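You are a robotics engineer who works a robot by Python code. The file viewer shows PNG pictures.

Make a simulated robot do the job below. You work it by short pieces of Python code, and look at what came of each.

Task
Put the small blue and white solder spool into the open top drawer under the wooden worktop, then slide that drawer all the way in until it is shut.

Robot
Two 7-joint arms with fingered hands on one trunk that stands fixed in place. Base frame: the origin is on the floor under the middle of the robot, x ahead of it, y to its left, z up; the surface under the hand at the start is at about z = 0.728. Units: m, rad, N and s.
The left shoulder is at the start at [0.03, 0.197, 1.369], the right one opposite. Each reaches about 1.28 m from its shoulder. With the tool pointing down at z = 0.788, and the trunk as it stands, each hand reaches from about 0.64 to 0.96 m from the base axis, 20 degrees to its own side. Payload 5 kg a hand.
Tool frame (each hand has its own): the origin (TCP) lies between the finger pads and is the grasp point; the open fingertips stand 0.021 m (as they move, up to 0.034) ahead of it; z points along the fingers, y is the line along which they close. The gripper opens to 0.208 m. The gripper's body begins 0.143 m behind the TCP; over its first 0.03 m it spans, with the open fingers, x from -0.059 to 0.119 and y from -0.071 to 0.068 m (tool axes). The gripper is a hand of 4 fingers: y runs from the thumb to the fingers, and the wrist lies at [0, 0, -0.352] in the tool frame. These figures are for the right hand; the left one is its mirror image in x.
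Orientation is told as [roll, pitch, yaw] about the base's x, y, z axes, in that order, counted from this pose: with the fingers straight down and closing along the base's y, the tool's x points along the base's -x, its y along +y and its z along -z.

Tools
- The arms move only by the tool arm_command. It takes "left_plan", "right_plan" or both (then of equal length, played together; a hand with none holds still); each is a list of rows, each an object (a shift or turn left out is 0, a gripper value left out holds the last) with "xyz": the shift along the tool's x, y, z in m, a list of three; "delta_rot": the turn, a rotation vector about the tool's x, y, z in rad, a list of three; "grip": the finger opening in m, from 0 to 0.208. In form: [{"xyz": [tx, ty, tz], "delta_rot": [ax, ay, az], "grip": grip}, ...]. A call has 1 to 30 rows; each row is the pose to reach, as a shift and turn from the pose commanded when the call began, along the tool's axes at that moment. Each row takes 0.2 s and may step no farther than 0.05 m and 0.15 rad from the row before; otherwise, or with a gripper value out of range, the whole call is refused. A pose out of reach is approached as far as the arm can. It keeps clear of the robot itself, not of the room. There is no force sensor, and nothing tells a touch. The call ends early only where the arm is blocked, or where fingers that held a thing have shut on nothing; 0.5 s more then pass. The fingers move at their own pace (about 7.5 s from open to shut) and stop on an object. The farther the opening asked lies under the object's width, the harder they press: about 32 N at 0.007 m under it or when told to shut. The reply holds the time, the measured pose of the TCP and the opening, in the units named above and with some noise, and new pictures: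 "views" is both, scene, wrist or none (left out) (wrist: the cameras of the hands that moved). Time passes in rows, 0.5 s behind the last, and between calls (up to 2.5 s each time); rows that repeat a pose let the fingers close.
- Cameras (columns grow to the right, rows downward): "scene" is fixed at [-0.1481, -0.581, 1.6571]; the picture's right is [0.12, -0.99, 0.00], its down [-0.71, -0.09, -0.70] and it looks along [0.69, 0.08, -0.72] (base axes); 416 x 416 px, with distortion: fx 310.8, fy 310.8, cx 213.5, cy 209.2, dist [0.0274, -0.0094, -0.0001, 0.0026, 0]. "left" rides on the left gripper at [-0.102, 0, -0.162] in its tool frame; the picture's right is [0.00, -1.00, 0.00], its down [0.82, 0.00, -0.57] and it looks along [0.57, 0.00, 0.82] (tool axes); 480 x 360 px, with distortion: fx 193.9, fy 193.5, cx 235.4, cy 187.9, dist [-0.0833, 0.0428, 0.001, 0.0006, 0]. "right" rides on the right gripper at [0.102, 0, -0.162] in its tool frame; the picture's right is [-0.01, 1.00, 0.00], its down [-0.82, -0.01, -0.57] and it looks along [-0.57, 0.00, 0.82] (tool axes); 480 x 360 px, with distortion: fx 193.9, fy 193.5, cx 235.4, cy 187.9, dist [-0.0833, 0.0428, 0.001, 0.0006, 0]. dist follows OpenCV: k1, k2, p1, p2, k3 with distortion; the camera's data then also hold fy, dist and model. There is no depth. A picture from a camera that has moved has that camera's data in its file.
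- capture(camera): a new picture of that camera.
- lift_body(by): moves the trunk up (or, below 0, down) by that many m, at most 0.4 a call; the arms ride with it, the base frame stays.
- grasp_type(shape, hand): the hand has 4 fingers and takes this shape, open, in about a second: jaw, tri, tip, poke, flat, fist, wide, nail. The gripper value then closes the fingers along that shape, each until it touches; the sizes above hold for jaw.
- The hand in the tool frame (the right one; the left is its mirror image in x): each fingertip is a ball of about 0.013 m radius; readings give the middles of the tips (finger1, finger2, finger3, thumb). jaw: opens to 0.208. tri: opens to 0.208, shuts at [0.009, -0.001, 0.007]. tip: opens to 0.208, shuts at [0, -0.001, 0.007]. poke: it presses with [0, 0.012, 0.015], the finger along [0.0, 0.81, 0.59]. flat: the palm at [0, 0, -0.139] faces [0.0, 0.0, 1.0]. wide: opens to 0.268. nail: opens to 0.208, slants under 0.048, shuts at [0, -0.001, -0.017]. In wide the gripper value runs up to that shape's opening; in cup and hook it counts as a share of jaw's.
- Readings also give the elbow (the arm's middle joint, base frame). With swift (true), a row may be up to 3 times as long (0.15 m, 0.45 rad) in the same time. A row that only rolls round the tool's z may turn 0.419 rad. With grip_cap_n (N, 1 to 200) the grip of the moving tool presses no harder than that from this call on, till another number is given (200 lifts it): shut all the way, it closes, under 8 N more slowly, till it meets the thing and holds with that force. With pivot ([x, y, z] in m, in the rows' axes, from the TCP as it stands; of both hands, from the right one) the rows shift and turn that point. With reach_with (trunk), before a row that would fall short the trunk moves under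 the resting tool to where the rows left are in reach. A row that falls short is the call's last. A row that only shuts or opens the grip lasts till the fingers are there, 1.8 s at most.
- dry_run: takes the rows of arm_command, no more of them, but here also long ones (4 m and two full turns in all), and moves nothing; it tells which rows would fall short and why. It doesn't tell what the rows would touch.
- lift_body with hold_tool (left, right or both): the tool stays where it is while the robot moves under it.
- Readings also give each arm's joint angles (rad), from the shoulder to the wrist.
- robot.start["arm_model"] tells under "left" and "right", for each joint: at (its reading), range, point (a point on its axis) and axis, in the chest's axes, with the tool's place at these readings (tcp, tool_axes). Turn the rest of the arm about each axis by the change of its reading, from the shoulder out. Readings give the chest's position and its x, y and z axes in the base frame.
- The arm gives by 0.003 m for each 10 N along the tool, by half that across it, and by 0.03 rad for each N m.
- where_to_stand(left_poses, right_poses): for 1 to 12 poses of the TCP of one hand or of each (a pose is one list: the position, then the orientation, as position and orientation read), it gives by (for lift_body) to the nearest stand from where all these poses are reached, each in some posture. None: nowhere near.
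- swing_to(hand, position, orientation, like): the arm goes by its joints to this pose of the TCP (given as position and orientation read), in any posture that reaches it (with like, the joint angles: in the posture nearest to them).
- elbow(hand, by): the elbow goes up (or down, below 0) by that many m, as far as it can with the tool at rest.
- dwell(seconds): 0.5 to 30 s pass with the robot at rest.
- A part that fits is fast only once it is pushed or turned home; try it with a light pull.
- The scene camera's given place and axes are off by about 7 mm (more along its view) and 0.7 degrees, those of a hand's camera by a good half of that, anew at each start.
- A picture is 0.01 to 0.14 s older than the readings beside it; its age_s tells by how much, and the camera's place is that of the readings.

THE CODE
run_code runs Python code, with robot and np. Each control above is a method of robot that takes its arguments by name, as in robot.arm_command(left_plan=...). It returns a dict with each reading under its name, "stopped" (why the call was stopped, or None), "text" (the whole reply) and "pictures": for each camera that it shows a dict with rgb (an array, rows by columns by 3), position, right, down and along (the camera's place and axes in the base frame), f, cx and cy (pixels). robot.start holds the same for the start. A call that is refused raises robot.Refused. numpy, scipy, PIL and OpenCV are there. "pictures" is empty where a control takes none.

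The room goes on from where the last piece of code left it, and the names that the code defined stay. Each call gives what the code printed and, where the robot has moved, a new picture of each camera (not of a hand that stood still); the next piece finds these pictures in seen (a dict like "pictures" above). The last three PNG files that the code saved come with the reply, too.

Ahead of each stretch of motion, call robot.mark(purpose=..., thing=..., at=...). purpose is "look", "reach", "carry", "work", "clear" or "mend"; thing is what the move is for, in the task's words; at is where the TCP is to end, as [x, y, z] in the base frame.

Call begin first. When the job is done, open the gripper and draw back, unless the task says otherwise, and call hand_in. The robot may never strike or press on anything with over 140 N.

Request:
begin()

```text
The code runs in /workdir/runs/start0.
time_s: 0.0
left_position: [0.5445, -0.0912, 1.0774]
left_orientation: [0.0, 0.003, 0.0]
left_finger_gap: 0.2076
left_shape: jaw
left_fingertips: [[-0.0368, 0.1171, 0.0081], [-0.0006, 0.1168, 0.0084], [0.0371, 0.1162, 0.0079], [0.0005, -0.1199, 0.0063]]
left_joint angles: [-0.887, 0.77, -0.471, 1.951, 0.03, 0.651, 2.054]
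left_elbow: [0.2733, 0.0549, 1.7581]
right_position: [0.5297, -0.6105, 1.1087]
right_orientation: [-0.001, 0.002, 0.001]
right_finger_gap: 0.208
right_shape: jaw
right_fingertips: [[0.0371, 0.1161, 0.0094], [-0.0002, 0.1159, 0.0091], [-0.0371, 0.1153, 0.0097], [-0.0005, -0.1194, 0.0054]]
right_joint angles: [0.504, 0.368, -0.141, 1.768, -0.318, 0.819, -2.005]
right_elbow: [0.213, -0.4446, 1.7363]
trunk travel left (down, up): [-0.222, 0.268]
chest position: [0.0048, -0.0037, 1.3678]
chest axes: [[1.0, -0.0004, -0.0033], [0.0004, 1.0, 0.0024], [0.0033, -0.0024, 1.0]]
at 0 s; pictures: scene, right, left
```

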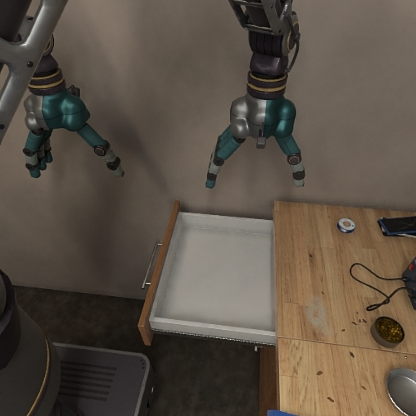

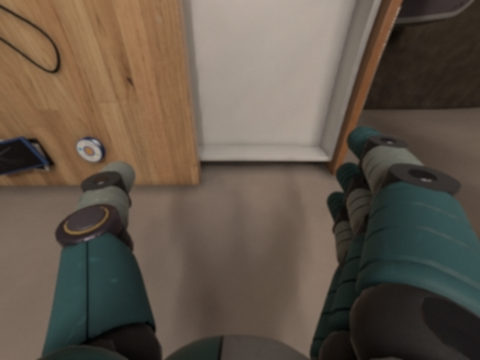

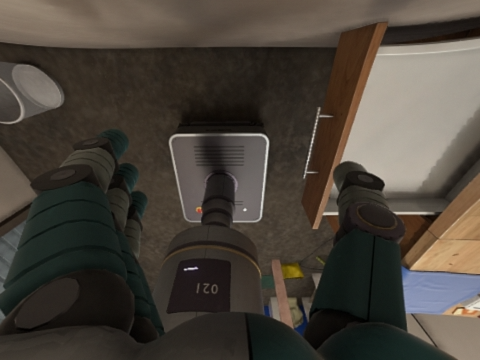

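```python
from PIL import Image
import cv2, os
print(os.getcwd())
S=robot.start
print({k:v for k,v in S.items() if k not in('pictures','text')})
for k,p in S['pictures'].items():
    print(k,{a:b for a,b in p.items() if a!='rgb'})
    im=Image.fromarray(p['rgb']); im=im.resize((im.width*3,im.height*3),Image.LANCZOS); im.save(f'{k}0.png')
```

```text
/workdir/runs/start0
{'stopped': None, 'time_s': 0.0, 'left_position': [0.5445, -0.0912, 1.0774], 'left_orientation': [0.0, 0.003, 0.0], 'left_finger_gap': 0.2076, 'left_shape': 'jaw', 'left_fingertips': [[-0.0368, 0.1171, 0.0081], [-0.0006, 0.1168, 0.0084], [0.0371, 0.1162, 0.0079], [0.0005, -0.1199, 0.0063]], 'left_joint angles': [-0.887, 0.77, -0.471, 1.951, 0.03, 0.651, 2.054], 'left_elbow': [0.2733, 0.0549, 1.7581], 'right_position': [0.5297, -0.6105, 1.1087], 'right_orientation': [-0.001, 0.002, 0.001], 'right_finger_gap': 0.208, 'right_shape': 'jaw', 'right_fingertips': [[0.0371, 0.1161, 0.0094], [-0.0002, 0.1159, 0.0091], [-0.0371, 0.1153, 0.0097], [-0.0005, -0.1194, 0.0054]], 'right_joint angles': [0.504, 0.368, -0.141, 1.768, -0.318, 0.819, -2.005], 'right_elbow': [0.213, -0.4446, 1.7363], 'trunk travel left (down, up)': [-0.222, 0.268], 'chest position': [0.0048, -0.0037, 1.3678], 'chest axes': [[1.0, -0.0004, -0.0033], [0.0004, 1.0, 0.0024], [0.0033, -0.0024, 1.0]], 'arm_model': {'left': {'at': [-0.88715, 0.77056, -0.47159, 1.95041, 0.02932, 0.65101, 2.05338], 'range': [[-2.25147, 2.25147], [-1.46608, 2.05949], [-2.56563, 2.56563], [0.03491, 2.56563], [-2.86234, 2.86234], [-2.00713, 2.00713], [-3.00197, 3.00197]], 'point': [[0.0261, 0.1388, -0.1657], [0.0255, 0.2002, 0.0013], [0.0883, 0.163, 0.1249], [0.2673, 0.0586, 0.3915], [0.3734, 0.0014, 0.3061], [0.5361, -0.0841, 0.0686], [0.5365, -0.0844, -0.0014]], 'axis':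 [[-0.0031, 0.3452, 0.9385], [0.776, 0.5928, -0.2155], [-0.4372, 0.2591, -0.8613], [0.4848, 0.8745, 0.0171], [-0.5416, 0.2848, 0.7909], [0.4645, 0.8856, -0.0008], [-0.0063, 0.0043, 1.0]], 'slides': [False, False, False, False, False, False, False], 'tcp': [0.5383, -0.0856, -0.2836], 'tool_axes': [[-1.0, 0.0004, -0.0063], [0.0004, 1.0, -0.0043], [0.0063, -0.0043, -1.0]]}, 'right': {'at': [0.50405, 0.36896, -0.14137, 1.76872, -0.31678, 0.81908, -2.00573], 'range': [[-2.25147, 2.25147], [-1.46608, 2.05949], [-2.56563, 2.56563], [0.03491, 2.56563], [-2.86234, 2.86234], [-2.00713, 2.00713], [-3.00197, 3.00197]], 'point': [[0.0261, -0.1329, -0.1651], [0.0255, -0.1935, 0.0023], [0.0705, -0.2626, 0.1198], [0.2073, -0.4417, 0.3712], [0.321, -0.5095, 0.3055], [0.5211, -0.6028, 0.102], [0.5215, -0.6031, 0.032]], 'axis': [[0.0031, 0.3406, -0.9402], [0.482, 0.8233, 0.2998], [0.3132, -0.4815, 0.8186], [0.5924, 0.7727, 0.2278], [0.6662, -0.3109, -0.6779], [0.4218, 0.9067, -0.0012], [0.0056, -0.004, -1.0]], 'slides': [False, False, False, False, False, False, False], 'tcp': [0.523, -0.6042, -0.2502], 'tool_axes': [[-1.0, 0.0004, -0.0056], [0.0004, 1.0, -0.004], [0.0056, -0.004, -1.0]]}}}
scene {'position': array([-0.1481, -0.581 ,  1.6571]), 'right': array([ 0.1212, -0.9926,  0.    ]), 'down': array([-0.7117, -0.0869, -0.6971]), 'along': array([ 0.692 ,  0.0845, -0.7169]), 'f': 310.8, 'cx': 213.5, 'cy': 209.2, 'fy': 310.8, 'dist': array([ 0.0274, -0.0094, -0.0001,  0.0026,  0.    ]), 'model': 'radial', 'age_s': 0.018}
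right {'position': array([ 0.4274, -0.6083,  1.2723]), 'right': array([4.8e-03, 1.0e+00, 2.0e-04]), 'down': array([ 0.8212, -0.004 ,  0.5707]), 'along': array([ 0.5707, -0.0025, -0.8211]), 'f': 193.9, 'cx': 235.4, 'cy': 187.9, 'fy': 193.5, 'dist': array([-0.0833,  0.0428,  0.001 ,  0.0006,  0.    ]), 'model': 'radial', 'age_s': 0.045}
left {'position': array([ 0.6473, -0.0907,  1.2408]), 'right': array([ 0.0035, -1.    , -0.0016]), 'down': array([-0.8204, -0.0038,  0.5718]), 'along': array([-5.718e-01, -7.000e-04, -8.204e-01]), 'f': 193.9, 'cx': 235.4, 'cy': 187.9, 'fy': 193.5, 'dist': array([-0.0833,  0.0428,  0.001 ,  0.0006,  0.    ]), 'model': 'radial', 'age_s': 0.047}
at 0 s; pictures: scene0.png, right0.png, left0.png
```

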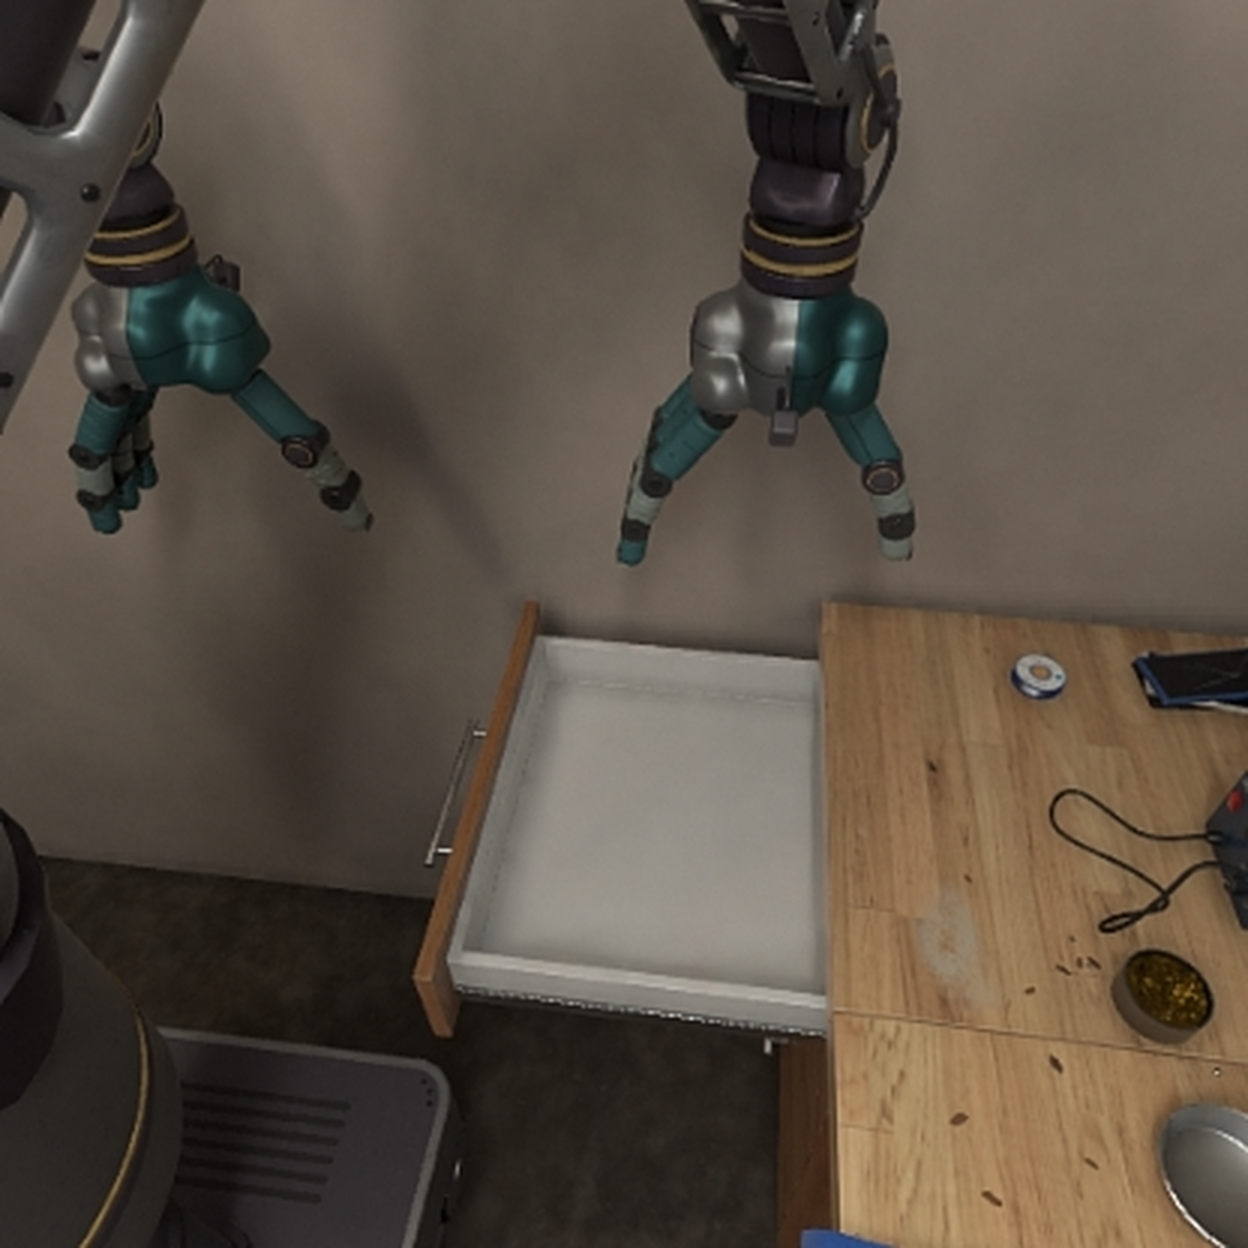

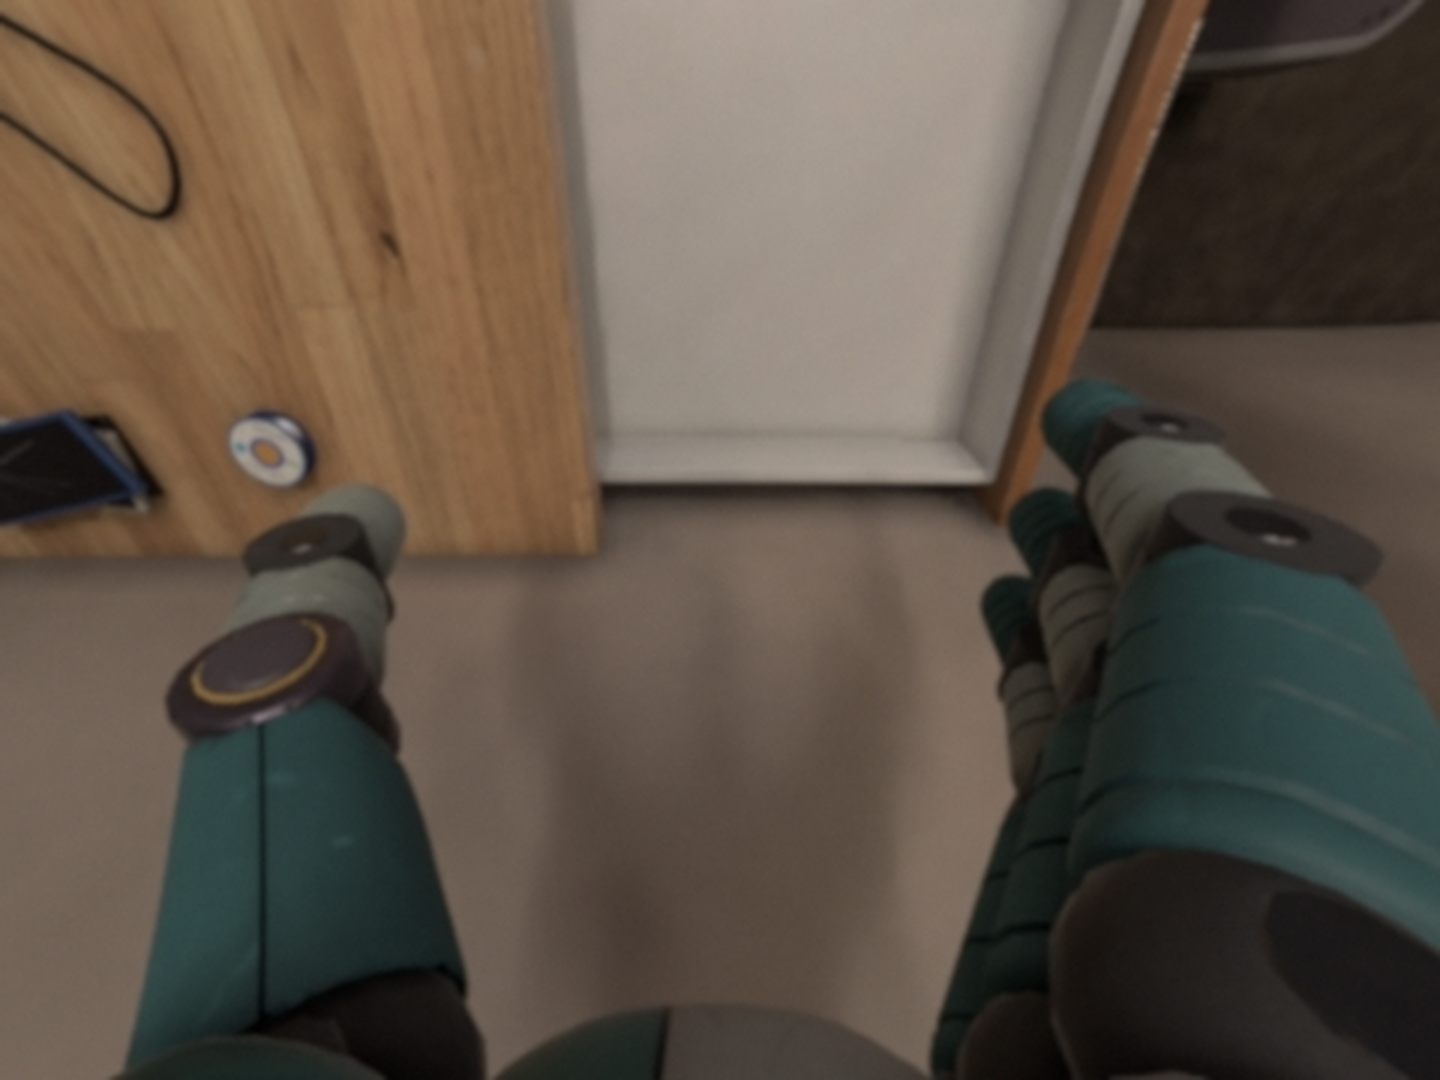

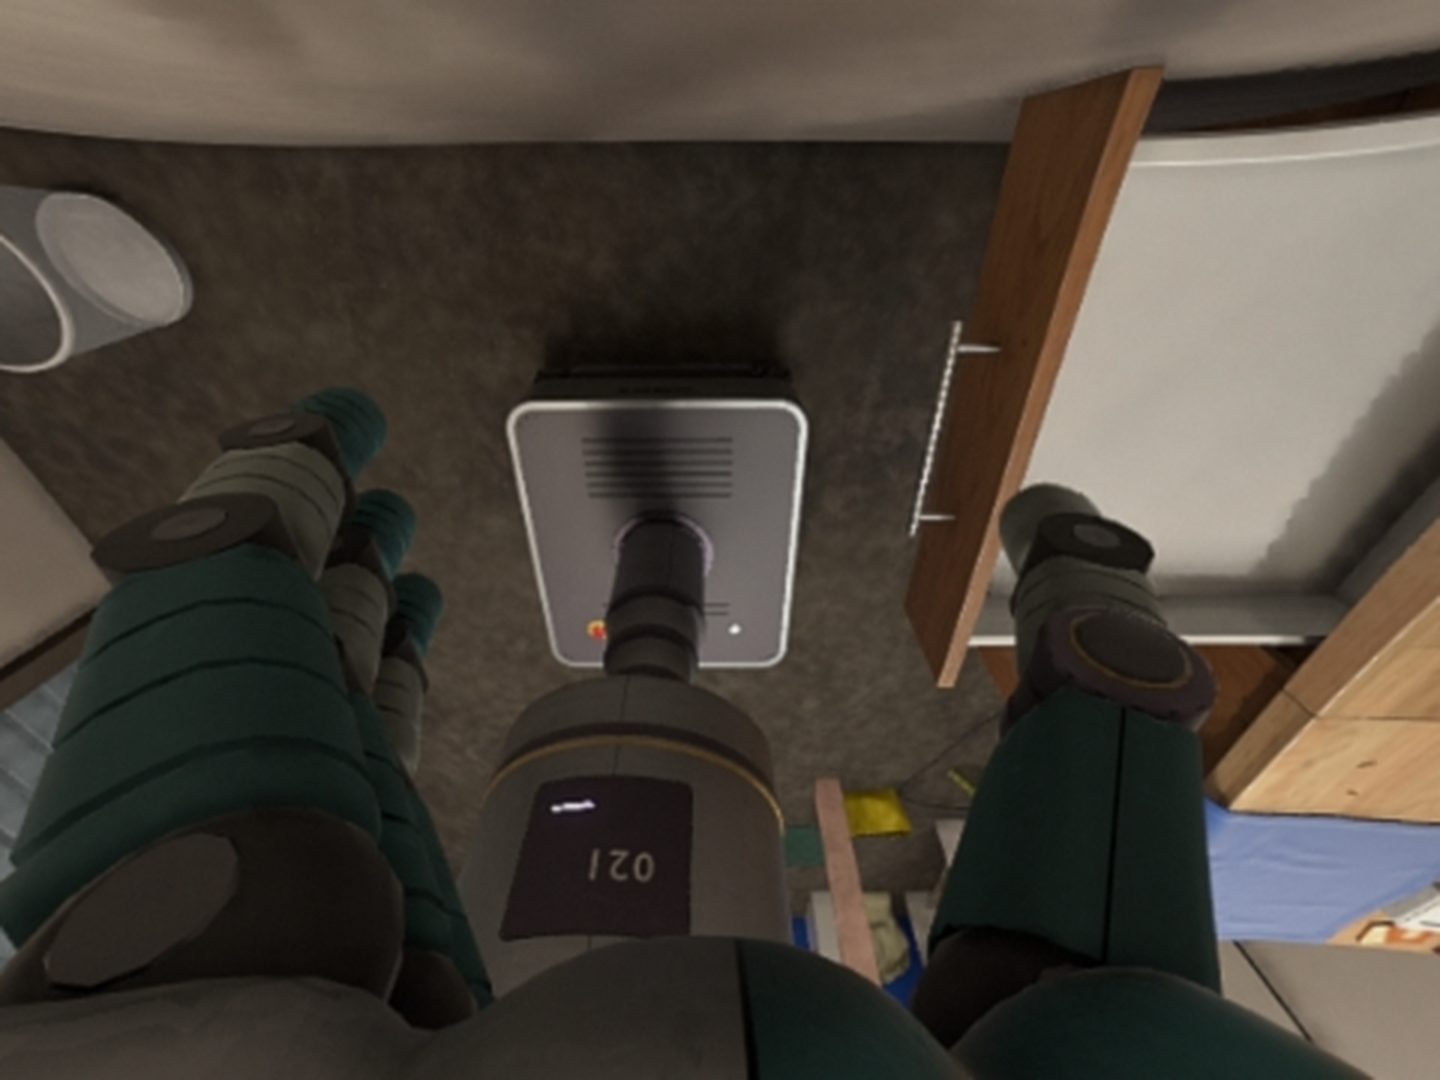

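```python
np.set_printoptions(precision=4,suppress=True)
def ray(p,u,v):
    K=np.array([[p['f'],0,p['cx']],[0,p['fy'],p['cy']],[0,0,1]])
    x,y=cv2.undistortPointsIter(np.array([[[u,v]]],float),K,np.array(p['dist']),None,None,(3,100,1e-9))[0,0]
    d=x*p['right']+y*p['down']+p['along']
    return np.array(p['position']),d/np.linalg.norm(d)
def proj(p,X):
    X=np.atleast_2d(X)-p['position']
    c=np.stack([X@p['right'],X@p['down'],X@p['along']],1)
    K=np.array([[p['f'],0,p['cx']],[0,p['fy'],p['cy']],[0,0,1]])
    return cv2.projectPoints(c,np.zeros(3),np.zeros(3),K,np.array(p['dist']))[0][:,0]
def tri(obs):
    A=np.zeros((3,3));b=np.zeros(3);rs=[ray(*o) for o in obs]
    for o,d in rs:
        M=np.eye(3)-np.outer(d,d);A+=M;b+=M@o
    X=np.linalg.solve(A,b)
    return X,[round(float(np.linalg.norm(np.cross(X-o,d))),4) for o,d in rs]
def onz(p,u,v,z):
    o,d=ray(p,u,v);return o+d*(z-o[2])/d[2]
P0=S['pictures'];s0,r0,l0=P0['scene'],P0['right'],P0['left']
def t3(p,u,v,k=3): return (p,(u+.5)/k-.5,(v+.5)/k-.5)
for n,o in dict(spool=[t3(s0,1040,671),t3(r0,266,454)],corner=[t3(s0,825,603),t3(r0,596,553)],knot=[t3(s0,933,767),t3(r0,390,243)],
  frontfar=[t3(s0,533,603),t3(l0,1147,70)],frontnear=[t3(s0,422,975),t3(l0,946,685)],
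  frontnearbot=[t3(s0,436,1035),t3(l0,905,606)],
  hfar=[t3(s0,474,720),t3(l0,957,322)],hnear=[t3(s0,428,864),t3(l0,913,535)],
  boxfar=[t3(s0,541,637),t3(r0,992,482),t3(l0,1140,140)],
  floorfar=[t3(s0,550,683),t3(r0,950,436)],
  seam=[t3(s0,834,1012),t3(l0,1318,716)],
  ).items(): print(n,*tri(o))
print('wall',onz(*t3(r0,1200,326),0),onz(*t3(l0,700,142),0),onz(*t3(s0,300,885),0))
def crop(p,u,v,w,name,k=10):
    im=Image.fromarray(p['rgb']).crop((u-w,v-w,u+w,v+w)); im.resize((2*w*k,2*w*k),Image.BICUBIC).save(name)
crop(s0,346,225,25,'c1.png',16);crop(r0,90,150,25,'c2.png',16)
```

```text
spool [ 0.5952 -0.9378  0.8784] [0.003, 0.003]
corner [ 0.7155 -0.7086  0.838 ] [0.001, 0.001]
knot [ 0.4613 -0.8125  0.8574] [0.0004, 0.0004]
frontfar [ 0.6955 -0.3381  0.8157] [0.0024, 0.0024]
frontnear [ 0.1979 -0.339   0.8189] [0.0041, 0.0041]
frontnearbot [ 0.195  -0.3322  0.6837] [0.0051, 0.0051]
hfar [ 0.546  -0.2898  0.7521] [0.0027, 0.0027]
hnear [ 0.3439 -0.2915  0.7554] [0.0039, 0.0039]
boxfar [ 0.6615 -0.3542  0.8   ] [0.0093, 0.0051, 0.008]
floorfar [ 0.6591 -0.3561  0.7013] [0.002, 0.002]
seam [ 0.1953 -0.7075  0.8585] [0.0049, 0.0049]
wall [0.6926 0.4436 0.    ] [ 0.6946 -0.0755  0.    ] [0.678 0.192 0.   ]
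at 0 s; pictures: c1.png, c2.png
```

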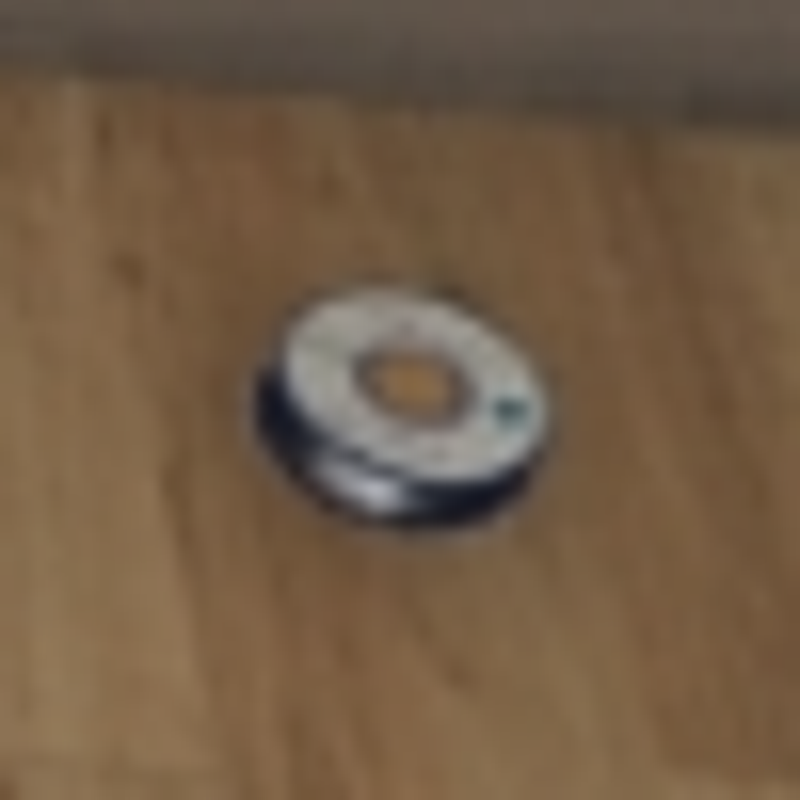

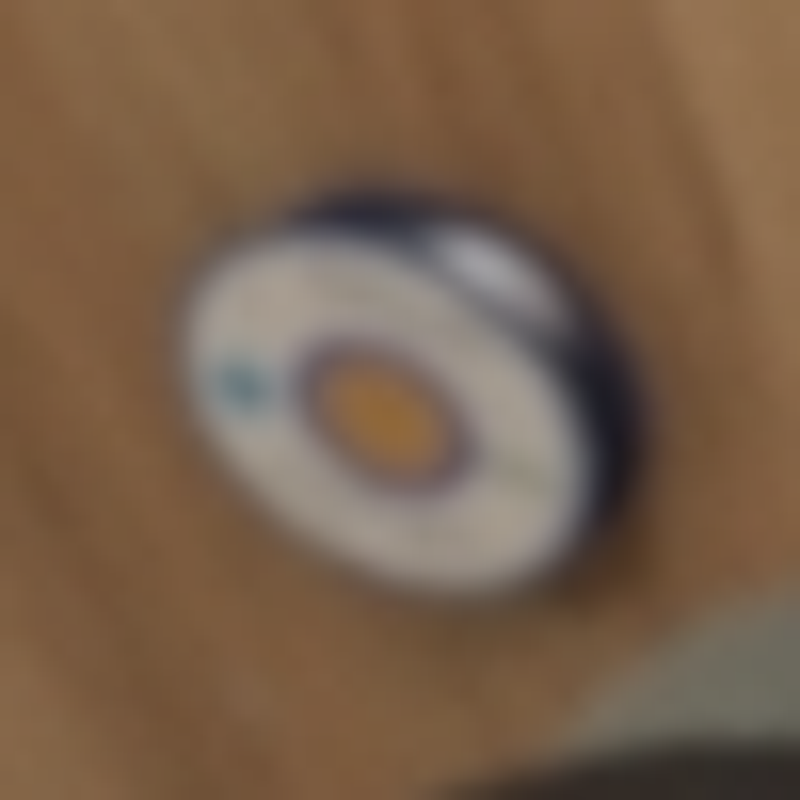

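```python
from scipy.spatial.transform import Rotation as Rot, Slerp
R0=np.diag([-1.,1,-1])
def Rm(o): return Rot.from_euler('xyz',o).as_matrix()@R0
def Om(R): return Rot.from_matrix(R@R0.T).as_euler('xyz')
cmd={h:(np.array(S[h+'_position']),Rm(S[h+'_orientation'])) for h in('left','right')}
def torows(h,poses,grips=None):
    p0,Ra=cmd[h];rows=[]
    for i,(p,R) in enumerate(poses):
        r={'xyz':(Ra.T@(np.array(p)-p0)).tolist(),'delta_rot':Rot.from_matrix(Ra.T@R).as_rotvec().tolist()}
        if grips is not None:
            g=grips if np.isscalar(grips) else grips[i]
            if g is not None: r['grip']=float(g)
        rows.append(r)
    return rows
for pit in (0,-0.15,-0.25,-0.35):
    R=Rm([0,pit,0])
    r=robot.dry_run(right_plan=torows('right',[([0.57,-0.938,0.98],R),([0.59,-0.938,0.888],R)]))
    print(pit,r['text'])
for (p,pts,u0,v0) in ((s0,[(283,360),(548,410),(400,287),(435,484)],321,200),(r0,[(183,330),(592,480),(320,233),(470,597)],65,125)):
    print([onz(p,u0+(a+.5)/16-.5,v0+(b+.5)/16-.5,0.877) for a,b in pts])
print('phone',onz(*t3(s0,1135,662),0.865),onz(*t3(s0,1150,706),0.857),onz(*t3(r0,160,492),0.857),onz(*t3(r0,108,418),0.857))
print('back edge',onz(*t3(s0,1040,620),0.857),onz(*t3(r0,200,557),0.857))
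```

```text
0 right hand would fall short: row 2 (row 2: the arm is stretched; short by 0.033 m and 0.0 rad; no clear posture reaches the last pose from here; it does with the tool turned by [-0.192, -0.192, 0.0] rad about the base axes; with reach_with the robot looks for a place from which the rows are in reach)
right fingertips at the last pose, as now bent (base frame): [[0.553, -0.82, 0.882], [0.59, -0.82, 0.882], [0.627, -0.82, 0.882], [0.589, -1.055, 0.884]]
-0.15 every row is in reach
right fingertips at the last pose, as now bent (base frame): [[0.554, -0.82, 0.876], [0.591, -0.82, 0.882], [0.628, -0.82, 0.887], [0.59, -1.055, 0.884]]
-0.25 every row is in reach
right fingertips at the last pose, as now bent (base frame): [[0.556, -0.82, 0.873], [0.592, -0.82, 0.882], [0.628, -0.82, 0.891], [0.591, -1.055, 0.885]]
-0.35 every row is in reach
right fingertips at the last pose, as now bent (base frame): [[0.558, -0.82, 0.869], [0.593, -0.82, 0.882], [0.627, -0.82, 0.895], [0.591, -1.055, 0.885]]
[array([ 0.596 , -0.9101,  0.877 ]), array([ 0.5884, -0.9617,  0.877 ]), array([ 0.6203, -0.9376,  0.877 ]), array([ 0.5649, -0.9353,  0.877 ])]
[array([ 0.5837, -0.9646,  0.877 ]), array([ 0.6073, -0.9151,  0.877 ]), array([ 0.57  , -0.9386,  0.877 ]), array([ 0.6256, -0.9412,  0.877 ])]
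phone [ 0.6317 -1.0491  0.865 ] [ 0.5741 -1.0541  0.857 ] [ 0.6395 -1.0644  0.857 ] [ 0.5762 -1.0674  0.857 ]
back edge [ 0.6963 -0.9589  0.857 ] [ 0.7048 -1.0648  0.857 ]
at 0 s; pictures: scene
```

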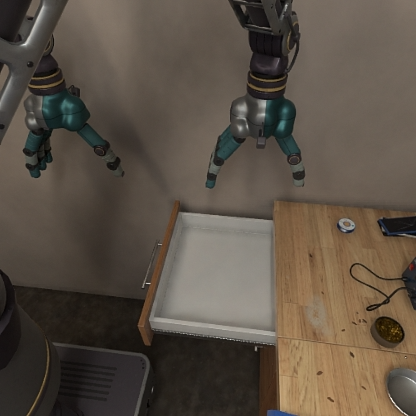

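```python
def smooth(n):
    t=np.arange(1,n+1)/n; return t*t*(3-2*t)
def bez(pts,s):
    pts=[np.array(p,float) for p in pts]
    while len(pts)>1: pts=[a*(1-s)+b*s for a,b in zip(pts,pts[1:])]
    return pts[0]
def path(h,ctrl,R1,n):
    p0,Ra=cmd[h]; sl=Slerp([0,1],Rot.from_matrix([Ra,R1]))
    ss=np.linspace(0,1,400);P=np.array([bez([p0]+list(ctrl),s) for s in ss])
    L=np.r_[0,np.cumsum(np.linalg.norm(np.diff(P,axis=0),axis=1))]+1e-9*ss;L/=L[-1]
    return [(bez([p0]+list(ctrl),np.interp(s,L,ss)),sl(s).as_matrix()) for s in smooth(n)]
def show(r,hs=('right',)):
    print('t',r['time_s'],'stopped',r['stopped'])
    for h in hs: print({k:v for k,v in r.items() if k.startswith(h)})
    print('chest',r.get('chest position'))
def go(h,poses,grips=None,**kw):
    r=robot.arm_command(**{h+'_plan':torows(h,poses,grips)},**kw)
    cmd[h]=(np.array(poses[-1][0]),poses[-1][1]); show(r,(h,))
    if r['stopped']: print(r['text'])
    return r
Rg=Rm([0,-0.27,0]); zt=Rg[:,2]
pre=np.array([0.590,-0.938,0.889])-0.075*zt
robot.mark(purpose='reach',thing='solder spool',at=[0.590,-0.938,0.889])
r=robot.grasp_type(shape='tip',hand='right');show(r)
ps=path('right',[[0.545,-0.90,1.07],pre],Rg,20)
print(robot.dry_run(right_plan=torows('right',ps,0.085))['text'])
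r=go('right',ps,0.085)
```

```text
t 0.9 stopped None
{'right_position': [0.5296, -0.6101, 1.1085], 'right_orientation': [0.001, 0.002, 0.001], 'right_finger_gap': 0.208, 'right_shape': 'tip', 'right_fingertips': [[0.0369, 0.1629, -0.0182], [-0.0002, 0.1159, 0.0091], [-0.0365, 0.1628, -0.0176], [-0.0005, -0.1202, 0.0065]], 'right_joint angles': [0.504, 0.37, -0.141, 1.768, -0.316, 0.82, -2.007], 'right_elbow': [0.213, -0.4446, 1.7363]}
chest [0.0045, -0.0038, 1.3678]
every row is in reach
right fingertips at the last pose, as now bent (base frame): [[0.529, -0.773, 0.971], [0.572, -0.82, 0.955], [0.6, -0.773, 0.991], [0.571, -1.056, 0.958]]
t 6.3 stopped None
{'right_position': [0.5673, -0.9355, 0.9631], 'right_orientation': [0.002, -0.27, -0.006], 'right_finger_gap': 0.0854, 'right_shape': 'tip', 'right_fingertips': [[0.0367, 0.1654, -0.0196], [-0.0001, 0.0552, 0.0077], [-0.0371, 0.1605, -0.0168], [0.0008, -0.0575, 0.006]], 'right_joint angles': [1.051, 0.887, 0.077, 0.949, -0.005, 0.867, -2.628], 'right_elbow': [0.2314, -0.6112, 1.5025], "right joints allow a turn about the tool's z of": [6.109, -0.524]}
chest [0.0036, -0.0045, 1.3679]
at 6 s; pictures: scene, right
```

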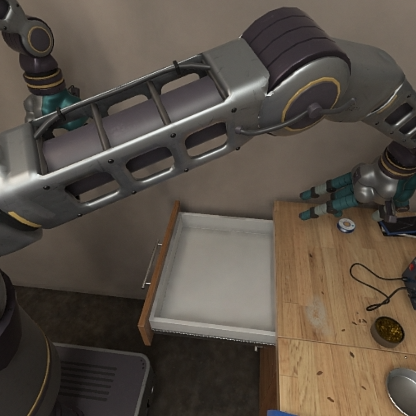

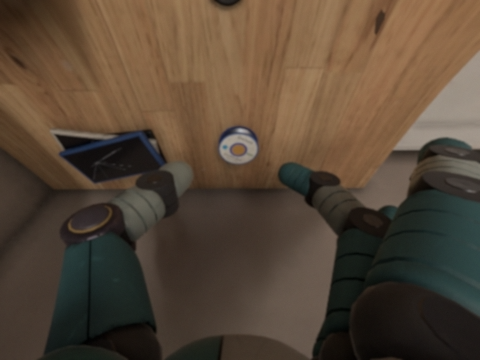

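```python
r1=seen['right'];s1=seen['scene']
print({a:b for a,b in r1.items() if a!='rgb'})
crop(r1,238,146,28,'c1.png',16)
Image.fromarray(r1['rgb']).resize((1440,1080),Image.LANCZOS).save('c2.png')
c=robot.capture(camera='right');print(c['text'])
```

```text
{'position': array([ 0.4249, -0.9347,  1.0943]), 'right': array([0.01  , 1.    , 0.0034]), 'down': array([ 0.6372, -0.0091,  0.7706]), 'along': array([ 0.7706, -0.0056, -0.6372]), 'f': 193.9, 'cx': 235.4, 'cy': 187.9, 'fy': 193.5, 'dist': array([-0.0833,  0.0428,  0.001 ,  0.0006,  0.    ]), 'model': 'radial', 'age_s': 0.049}
taken
at 6 s; pictures: c1.png, c2.png
```

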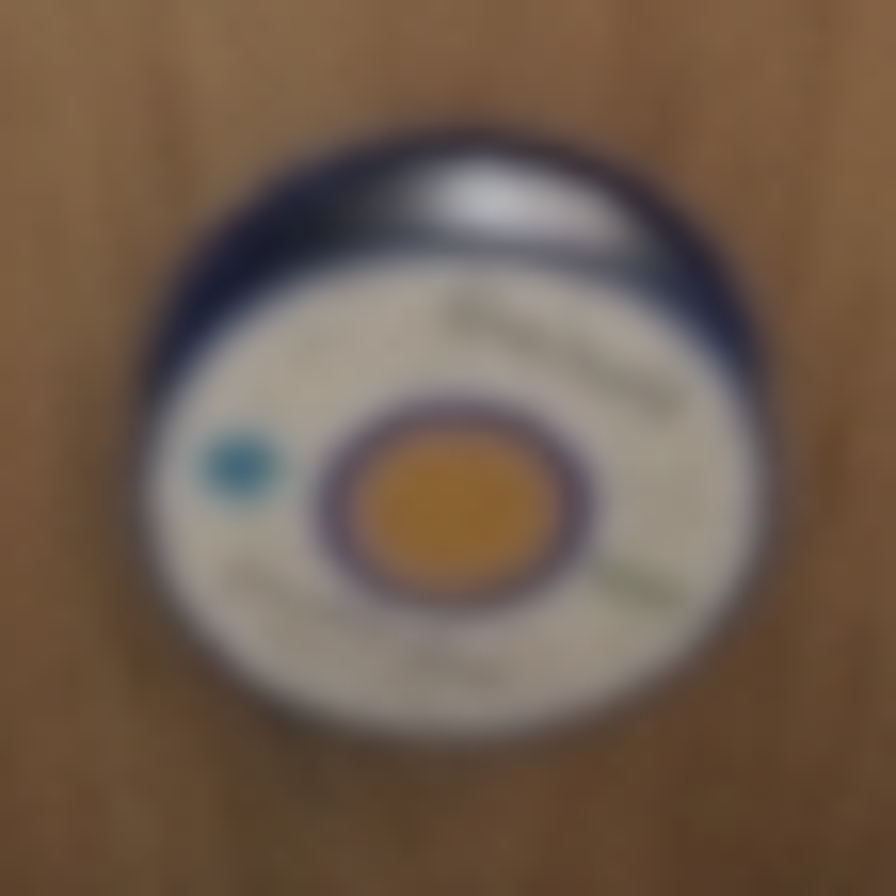

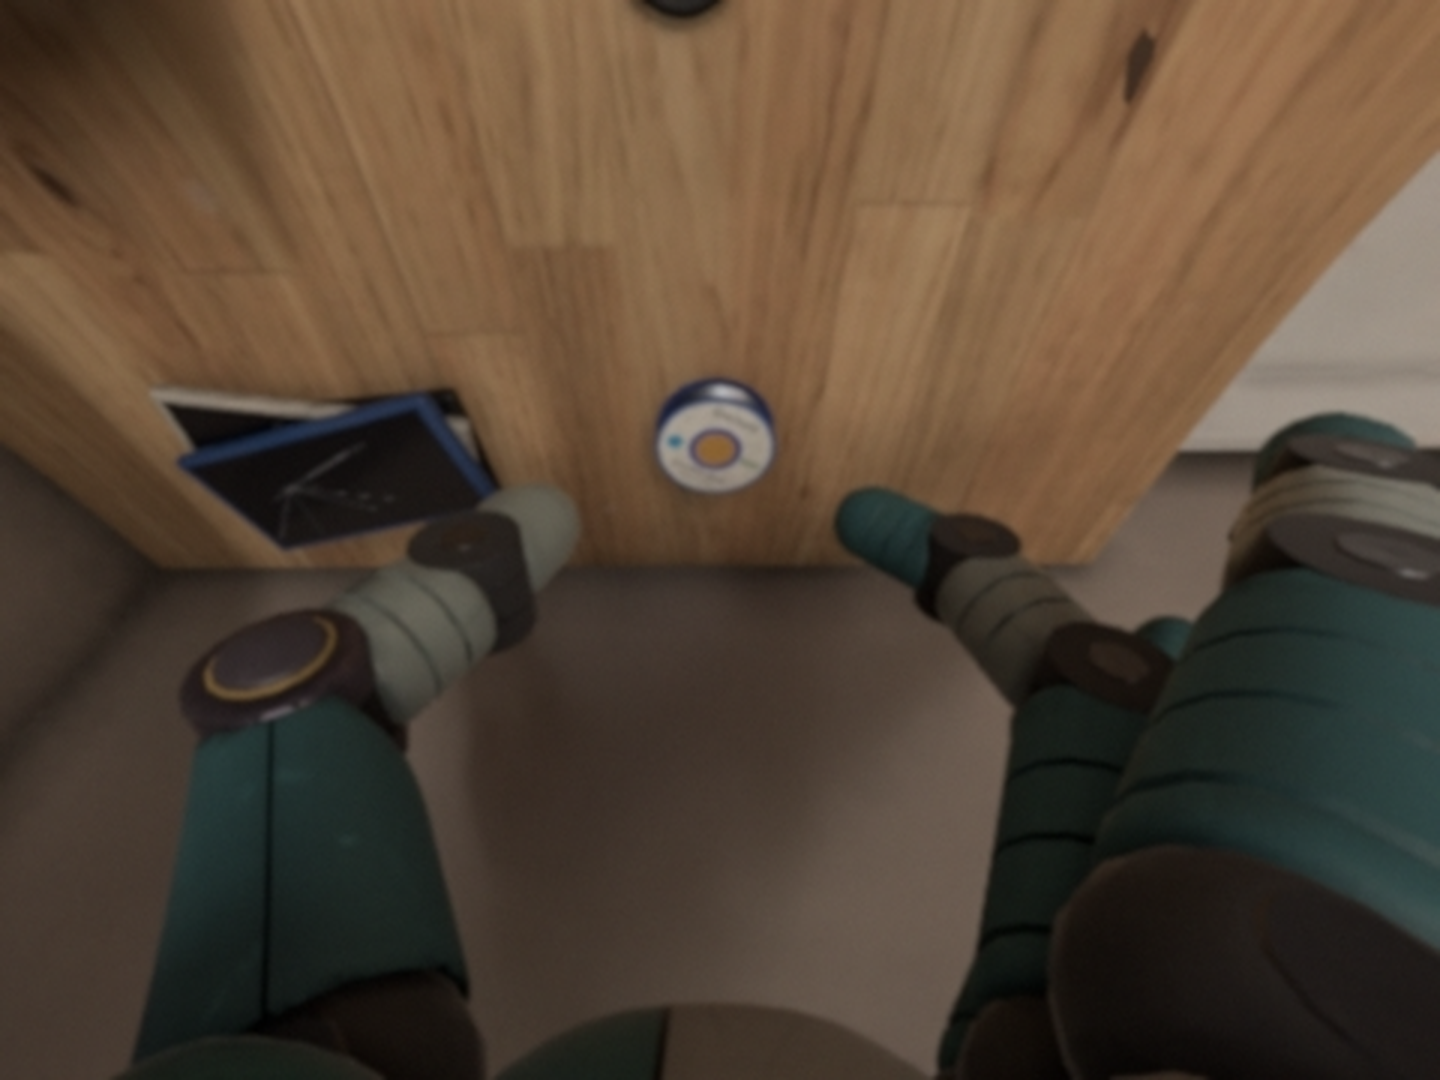

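```python
print({k:v for k,v in c.items() if k!='pictures'})
r1b=c['pictures']['right'];print(r1b['position'],r1b['along'])
def cp(p,u0,v0,a,b,k=16): return (p,u0+(a+.5)/k-.5,v0+(b+.5)/k-.5)
feats=dict(center=[cp(r0,65,125,384,416),cp(r1,210,118,456,508),cp(s0,321,200,416,384)],
 dot=[cp(r0,65,125,240,388),cp(r1,210,118,240,466),cp(s0,321,200,510,409)],
 corner=[t3(r0,596,553),t3(r1,1096,565),t3(s0,825,603)],
 knot=[t3(r0,389,242),t3(r1,1139,62),t3(s0,933,767)],
 j1=[t3(r0,298,308),t3(r1,857,204)],
 j2=[t3(r0,172,331),t3(r1,614,247)])
for n,o in feats.items(): print(n,*tri(o[:2]),*tri(o))
pm=np.array(r['right_position']);Rr=Rm(r['right_orientation'])
tips=np.array(r['right_fingertips'])@Rr.T+pm
print(tips,(proj(r1,tips)+.5)*3)
# dense plane alignment
from scipy.optimize import least_squares
from scipy.ndimage import map_coordinates,gaussian_filter
def adj(p,w,t=np.zeros(3)):
    A=np.stack([p['right'],p['down'],p['along']],1);B=A@Rot.from_rotvec(w).as_matrix()
    q=dict(p);q['right'],q['down'],q['along']=B.T;q['position']=p['position']+A@t;return q
xs=np.arange(0.44,0.68,0.001);ys=np.arange(-1.04,-0.72,0.001)
GX,GY=np.meshgrid(xs,ys,indexing='ij')
def ortho(p,z):
    uv=proj(p,np.stack([GX.ravel(),GY.ravel(),np.full(GX.size,z)],1))
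    g=p['rgb'].astype(float).mean(2)
    return map_coordinates(g,[uv[:,1],uv[:,0]],order=1).reshape(GX.shape)
def hp(a): 
    a=np.log(a+5);return gaussian_filter(a,2)-gaussian_filter(a,9)
mask=(np.hypot(GX-0.6,GY+0.94)>0.065)&~((GX>0.59)&(GY<-0.81))
for z in np.arange(0.848,0.868,0.002):
    a,b=hp(ortho(r0,z)),hp(ortho(r1,z));print(round(z,3),round(np.corrcoef(a[mask],b[mask])[0,1],3))
o=np.hstack([ortho(r0,0.857),ortho(r1,0.857),ortho(s0,0.857)]);Image.fromarray(np.clip((o-40)*2,0,255).astype('uint8')).resize((o.shape[1]*2,o.shape[0]*2)).save('c1.png')
```

```text
{'stopped': None, 'text': 'taken', 'taken': ''}
[ 0.4249 -0.9347  1.0943] [ 0.7706 -0.0056 -0.6372]
center [ 0.5922 -0.9321  0.8883] [0.0001, 0.0001] [ 0.592  -0.9336  0.8842] [0.002, 0.0032, 0.0047]
dot [ 0.5875 -0.9501  0.8886] [0.0001, 0.0001] [ 0.5875 -0.9518  0.8841] [0.0023, 0.0031, 0.0047]
corner [ 0.6908 -0.7008  0.8766] [0.0005, 0.0005] [ 0.6885 -0.7017  0.8734] [0.0033, 0.0044, 0.0076]
knot [ 0.4595 -0.806   0.8725] [0.0001, 0.0001] [ 0.458  -0.8073  0.8685] [0.002, 0.0037, 0.0048]
j1 [ 0.4975 -0.8816  0.8685] [0.0001, 0.0001] [ 0.4975 -0.8816  0.8685] [0.0001, 0.0001]
j2 [ 0.5097 -0.9687  0.8743] [0.0003, 0.0003] [ 0.5097 -0.9687  0.8743] [0.0003, 0.0003]
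[[ 0.5276 -0.7699  0.9725]
 [ 0.5698 -0.8803  0.9558]
 [ 0.5995 -0.7752  0.9895]
 [ 0.5678 -0.993   0.957 ]] [[1302.1017  458.7307]
 [ 868.1183  522.1426]
 [1158.4341  646.6646]
 [ 540.5348  523.8873]]
0.848 0.123
0.85 0.107
0.852 0.108
0.854 0.131
0.856 0.148
0.858 0.154
0.86 0.166
0.862 0.143
0.864 0.133
0.866 0.135
0.868 0.137
at 6 s; pictures: c1.png
```

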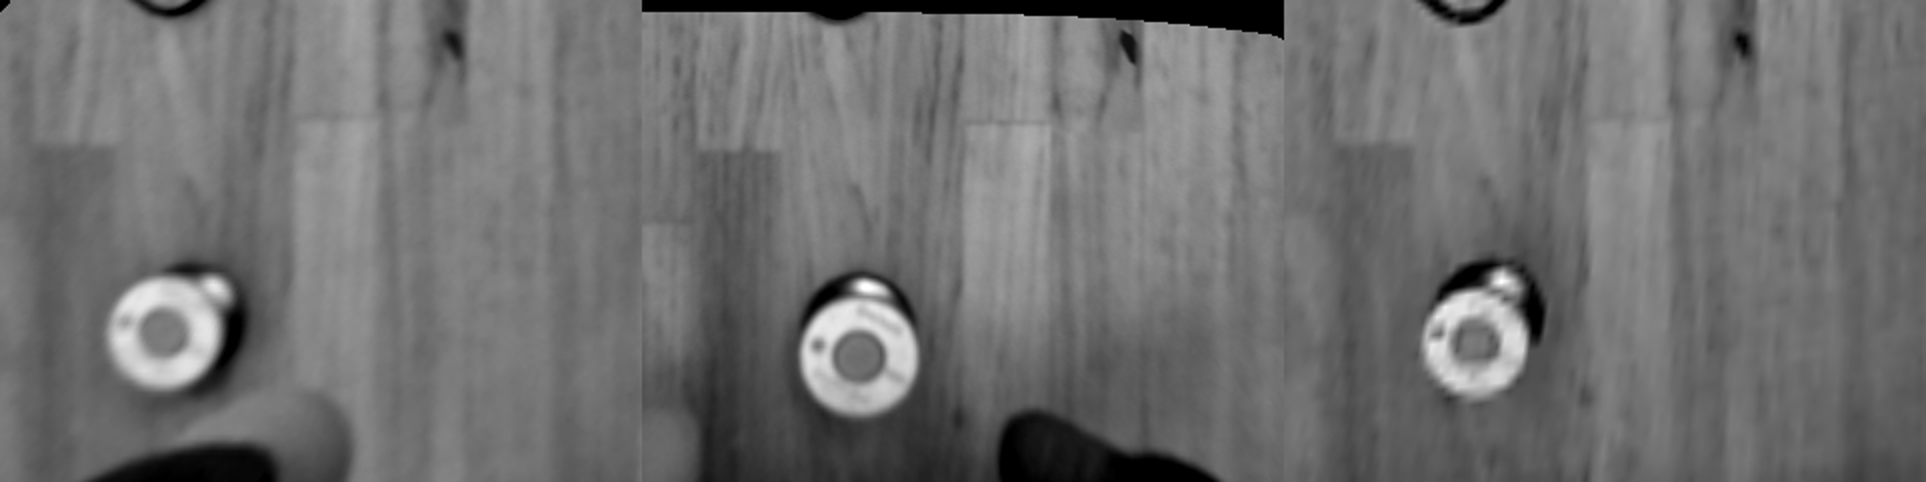

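```python
def avg(cam,n=6):
    ps=[robot.capture(camera=cam)['pictures'][cam] for _ in range(n)]
    q=dict(ps[-1]);q['rgb']=np.mean([p['rgb'] for p in ps],0).round().astype('uint8');print(cam,[p['position'] for p in ps][::2]);return q
r1a=avg('right');s1a=avg('scene');l1a=avg('left')
def patch(p,c,z,w,res=0.001):
    a=np.arange(-w,w+1)*res;X,Y=np.meshgrid(c[0]+a,c[1]+a,indexing='ij')
    uv=proj(p,np.stack([X.ravel(),Y.ravel(),np.full(X.size,z)],1))
    g=np.log(p['rgb'].astype(float).mean(2)+5)
    o=map_coordinates(g,[uv[:,1],uv[:,0]],order=3,mode='nearest').reshape(X.shape)
    return (gaussian_filter(o,1.5)-gaussian_filter(o,10)).astype('float32')
def match(pa,pb,c,z,w=20,s=12):
    A=patch(pa,c,z,w+s)[s:-s,s:-s];B=patch(pb,c,z,w+s)
    m=cv2.matchTemplate(B,A,cv2.TM_CCOEFF_NORMED);i,j=np.unravel_index(m.argmax(),m.shape)
    if not(0<i<2*s and 0<j<2*s): return None,0
    di=.5*(m[i-1,j]-m[i+1,j])/(m[i-1,j]-2*m[i,j]+m[i+1,j]);dj=.5*(m[i,j-1]-m[i,j+1])/(m[i,j-1]-2*m[i,j]+m[i,j+1])
    return np.array([c[0]+(i+di-s)*.001,c[1]+(j+dj-s)*.001,z]),m.max()
cams=dict(r0=r0,r1=r1a,s=s0,l=l0)
pts=[]
for c_,z,g in [((0.466,-0.808),0.87,'top'),((0.499,-0.88),0.87,'top'),((0.499,-0.845),0.87,'top'),((0.511,-0.97),0.87,'top'),((0.511,-1.005),0.87,'top'),((0.545,-1.03),0.87,'top'),((0.5922,-0.9321),0.888,'spool')]:
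    ob={'r1':proj(r1a,[*c_,z])[0]}
    for k in('r0','s'):
        X,sc=match(r1a,cams[k],c_,z);print(c_,k,None if X is None else X[:2]-c_,round(float(sc),2))
        if sc>0.7: ob[k]=proj(cams[k],X)[0]
    pts.append((g,np.array([*c_,z]),ob,0.3))
def u3(u,v): return np.array([(u+.5)/3-.5,(v+.5)/3-.5])
pts+=[('top',np.array([0.695,-0.70,0.87]),dict(r0=u3(596,553),r1=u3(1096,565),s=u3(825,603)),0.8),
('top',np.array([0.195,-0.70,0.87]),dict(s=u3(834,1012),l=u3(1318,716)),0.8),
('ff',np.array([0.695,-0.338,0.82]),dict(s=u3(533,603),l=u3(1147,70)),0.8),
('fn',np.array([0.198,-0.338,0.82]),dict(s=u3(422,975),l=u3(946,685)),0.8),
('fnb',np.array([0.198,-0.33,0.69]),dict(s=u3(436,1035),l=u3(905,606)),0.8),
('hf',np.array([0.546,-0.29,0.76]),dict(s=u3(474,720),l=u3(957,322)),0.8),
('hn',np.array([0.344,-0.29,0.76]),dict(s=u3(428,864),l=u3(913,535)),0.8)]
def getc(x):
    return dict(r0=adj(adj(r0,x[0:3],x[3:6]),x[18:21],x[21:24]),r1=adj(adj(r1a,x[0:3],x[3:6]),x[24:27],x[27:30]),s=adj(s0,x[6:9],x[9:12]),l=adj(l0,x[12:15],x[15:18]))
sig=np.r_[[.005]*3,[.003]*3,[.009]*3,.005,.005,.01,[.005]*3,[.003]*3,[.0015]*3,[.0005]*3,[.0015]*3,[.0007]*3]
def res(x):
    C=getc(x);out=[x[:30]/sig];zt_=x[30]
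    for i,(g,_,ob,sg) in enumerate(pts):
        X=x[31+3*i:34+3*i]
        for k,uv in ob.items(): out.append((proj(C[k],X)[0]-uv)/sg)
        if g=='top': out.append([(X[2]-zt_)/0.0002])
    out.append((proj(C['r1'],tips[1])[0]-u3(872,522))/1.0);out.append((proj(C['r1'],tips[3])[0]-u3(541,524))/1.0)
    return np.concatenate(out)
x0=np.r_[np.zeros(30),0.87,np.concatenate([p[1] for p in pts])]
so=least_squares(res,x0,x_scale=0.003);cov=np.linalg.pinv(so.jac.T@so.jac);sd=np.sqrt(np.diag(cov))
print('cost',so.cost,len(so.fun)-len(x0));print(so.x[:30].reshape(-1,6));print('ztop',so.x[30],sd[30])
for i,p in enumerate(pts): print(p[0],so.x[31+3*i:34+3*i],sd[31+3*i:34+3*i])
BA=so.x.copy()
```

```text
right [array([ 0.4249, -0.9347,  1.0943]), array([ 0.4249, -0.9347,  1.0943]), array([ 0.4249, -0.9347,  1.0943])]
scene [array([-0.1481, -0.581 ,  1.6571]), array([-0.1481, -0.581 ,  1.6571]), array([-0.1481, -0.581 ,  1.6571])]
left [array([ 0.6472, -0.0903,  1.2406]), array([ 0.6472, -0.0903,  1.2406]), array([ 0.6472, -0.0903,  1.2406])]
(0.466, -0.808) r0 [-0.0005 -0.0028] 0.98
(0.466, -0.808) s [-0.0089 -0.0029] 0.98
(0.499, -0.88) r0 [-0.0004 -0.002 ] 0.94
(0.499, -0.88) s [-0.0087 -0.0012] 0.93
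(0.499, -0.845) r0 [-0.0005 -0.0024] 0.96
(0.499, -0.845) s [-0.0088 -0.0017] 0.96
(0.511, -0.97) r0 [-0.0002 -0.0014] 0.95
(0.511, -0.97) s [-0.0089  0.0007] 0.93
(0.511, -1.005) r0 [-0.0003 -0.0015] 0.92
(0.511, -1.005) s [-0.0088  0.0007] 0.95
(0.545, -1.03) r0 [-0.0001 -0.0017] 0.92
(0.545, -1.03) s [-0.0088  0.0016] 0.88
(0.5922, -0.9321) r0 [-0.     -0.0005] 0.91
(0.5922, -0.9321) s [-0.011   0.0016] 0.92
cost 6.214510048086577 41
[[ 0.0028 -0.     -0.0042 -0.0008  0.0001  0.0025]
 [ 0.0046  0.001  -0.0017 -0.0004 -0.0022  0.0018]
 [-0.0038 -0.0012  0.0062 -0.0006  0.0028 -0.0013]
 [ 0.0002  0.      0.0004 -0.     -0.      0.    ]
 [ 0.0001 -0.     -0.0007 -0.      0.0001  0.0001]]
ztop 0.870748752587461 0.0017068447203975438
top [ 0.4664 -0.8113  0.8708] [0.0015 0.0009 0.0017]
top [ 0.4993 -0.8821  0.8707] [0.0015 0.0008 0.0017]
top [ 0.4992 -0.8476  0.8707] [0.0015 0.0008 0.0017]
top [ 0.5116 -0.971   0.8707] [0.0016 0.0009 0.0017]
top [ 0.5117 -1.0058  0.8708] [0.0016 0.001  0.0017]
top [ 0.5456 -1.0304  0.8708] [0.0017 0.001  0.0017]
spool [ 0.5932 -0.9332  0.8867] [0.0017 0.0008 0.0018]
top [ 0.6931 -0.7012  0.8708] [0.0024 0.0016 0.0017]
top [ 0.1947 -0.7027  0.8707] [0.0027 0.0024 0.0017]
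ff [ 0.692  -0.3375  0.8252] [0.0031 0.0033 0.0048]
fn [ 0.1995 -0.3379  0.8278] [0.0032 0.0029 0.0036]
fnb [ 0.1967 -0.3312  0.6945] [0.0034 0.0032 0.0046]
hf [ 0.5445 -0.2896  0.7626] [0.003  0.003  0.0049]
hn [ 0.3447 -0.2912  0.7652] [0.0032 0.003  0.0042]
at 6 s; pictures: none, as the robot has not moved
```

```python
C=getc(BA)
for a,b,z in[(460,128,0.8707),(460,242,0.8867),(455,748,0.8867),(138,500,0.8867),(778,500,0.8867)]: print(onz(*cp(C['r1'],210,118,a,b),z))
want=np.array([0.5913,-0.9332,0.8922])
err=pm-cmd['right'][0];print(err)
tgt=want-0.6*err
robot.mark(purpose='reach',thing='solder spool',at=want.tolist())
r=go('right',path('right',[tgt],Rg,7),0.072)
```

```text
[ 0.5669 -0.9329  0.8707]
[ 0.567  -0.9331  0.8867]
[ 0.621  -0.9333  0.8867]
[ 0.5922 -0.96    0.8867]
[ 0.5926 -0.9063  0.8867]
[-0.0027  0.0025  0.0018]
t 8.1 stopped None
{'right_position': [0.5916, -0.9332, 0.8955], 'right_orientation': [-0.002, -0.272, -0.004], 'right_finger_gap': 0.0708, 'right_shape': 'tip', 'right_fingertips': [[0.0374, 0.163, -0.019], [-0.0001, 0.0486, 0.0083], [-0.0369, 0.1638, -0.0194], [0.0004, -0.0501, 0.0063]], 'right_joint angles': [1.035, 1.023, 0.075, 0.836, -0.019, 0.843, -2.616], 'right_elbow': [0.2527, -0.6171, 1.4429], "right joints allow a turn about the tool's z of": [5.934, -0.524]}
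chest [0.0035, -0.0042, 1.3679]
at 8 s; pictures: scene, right
```

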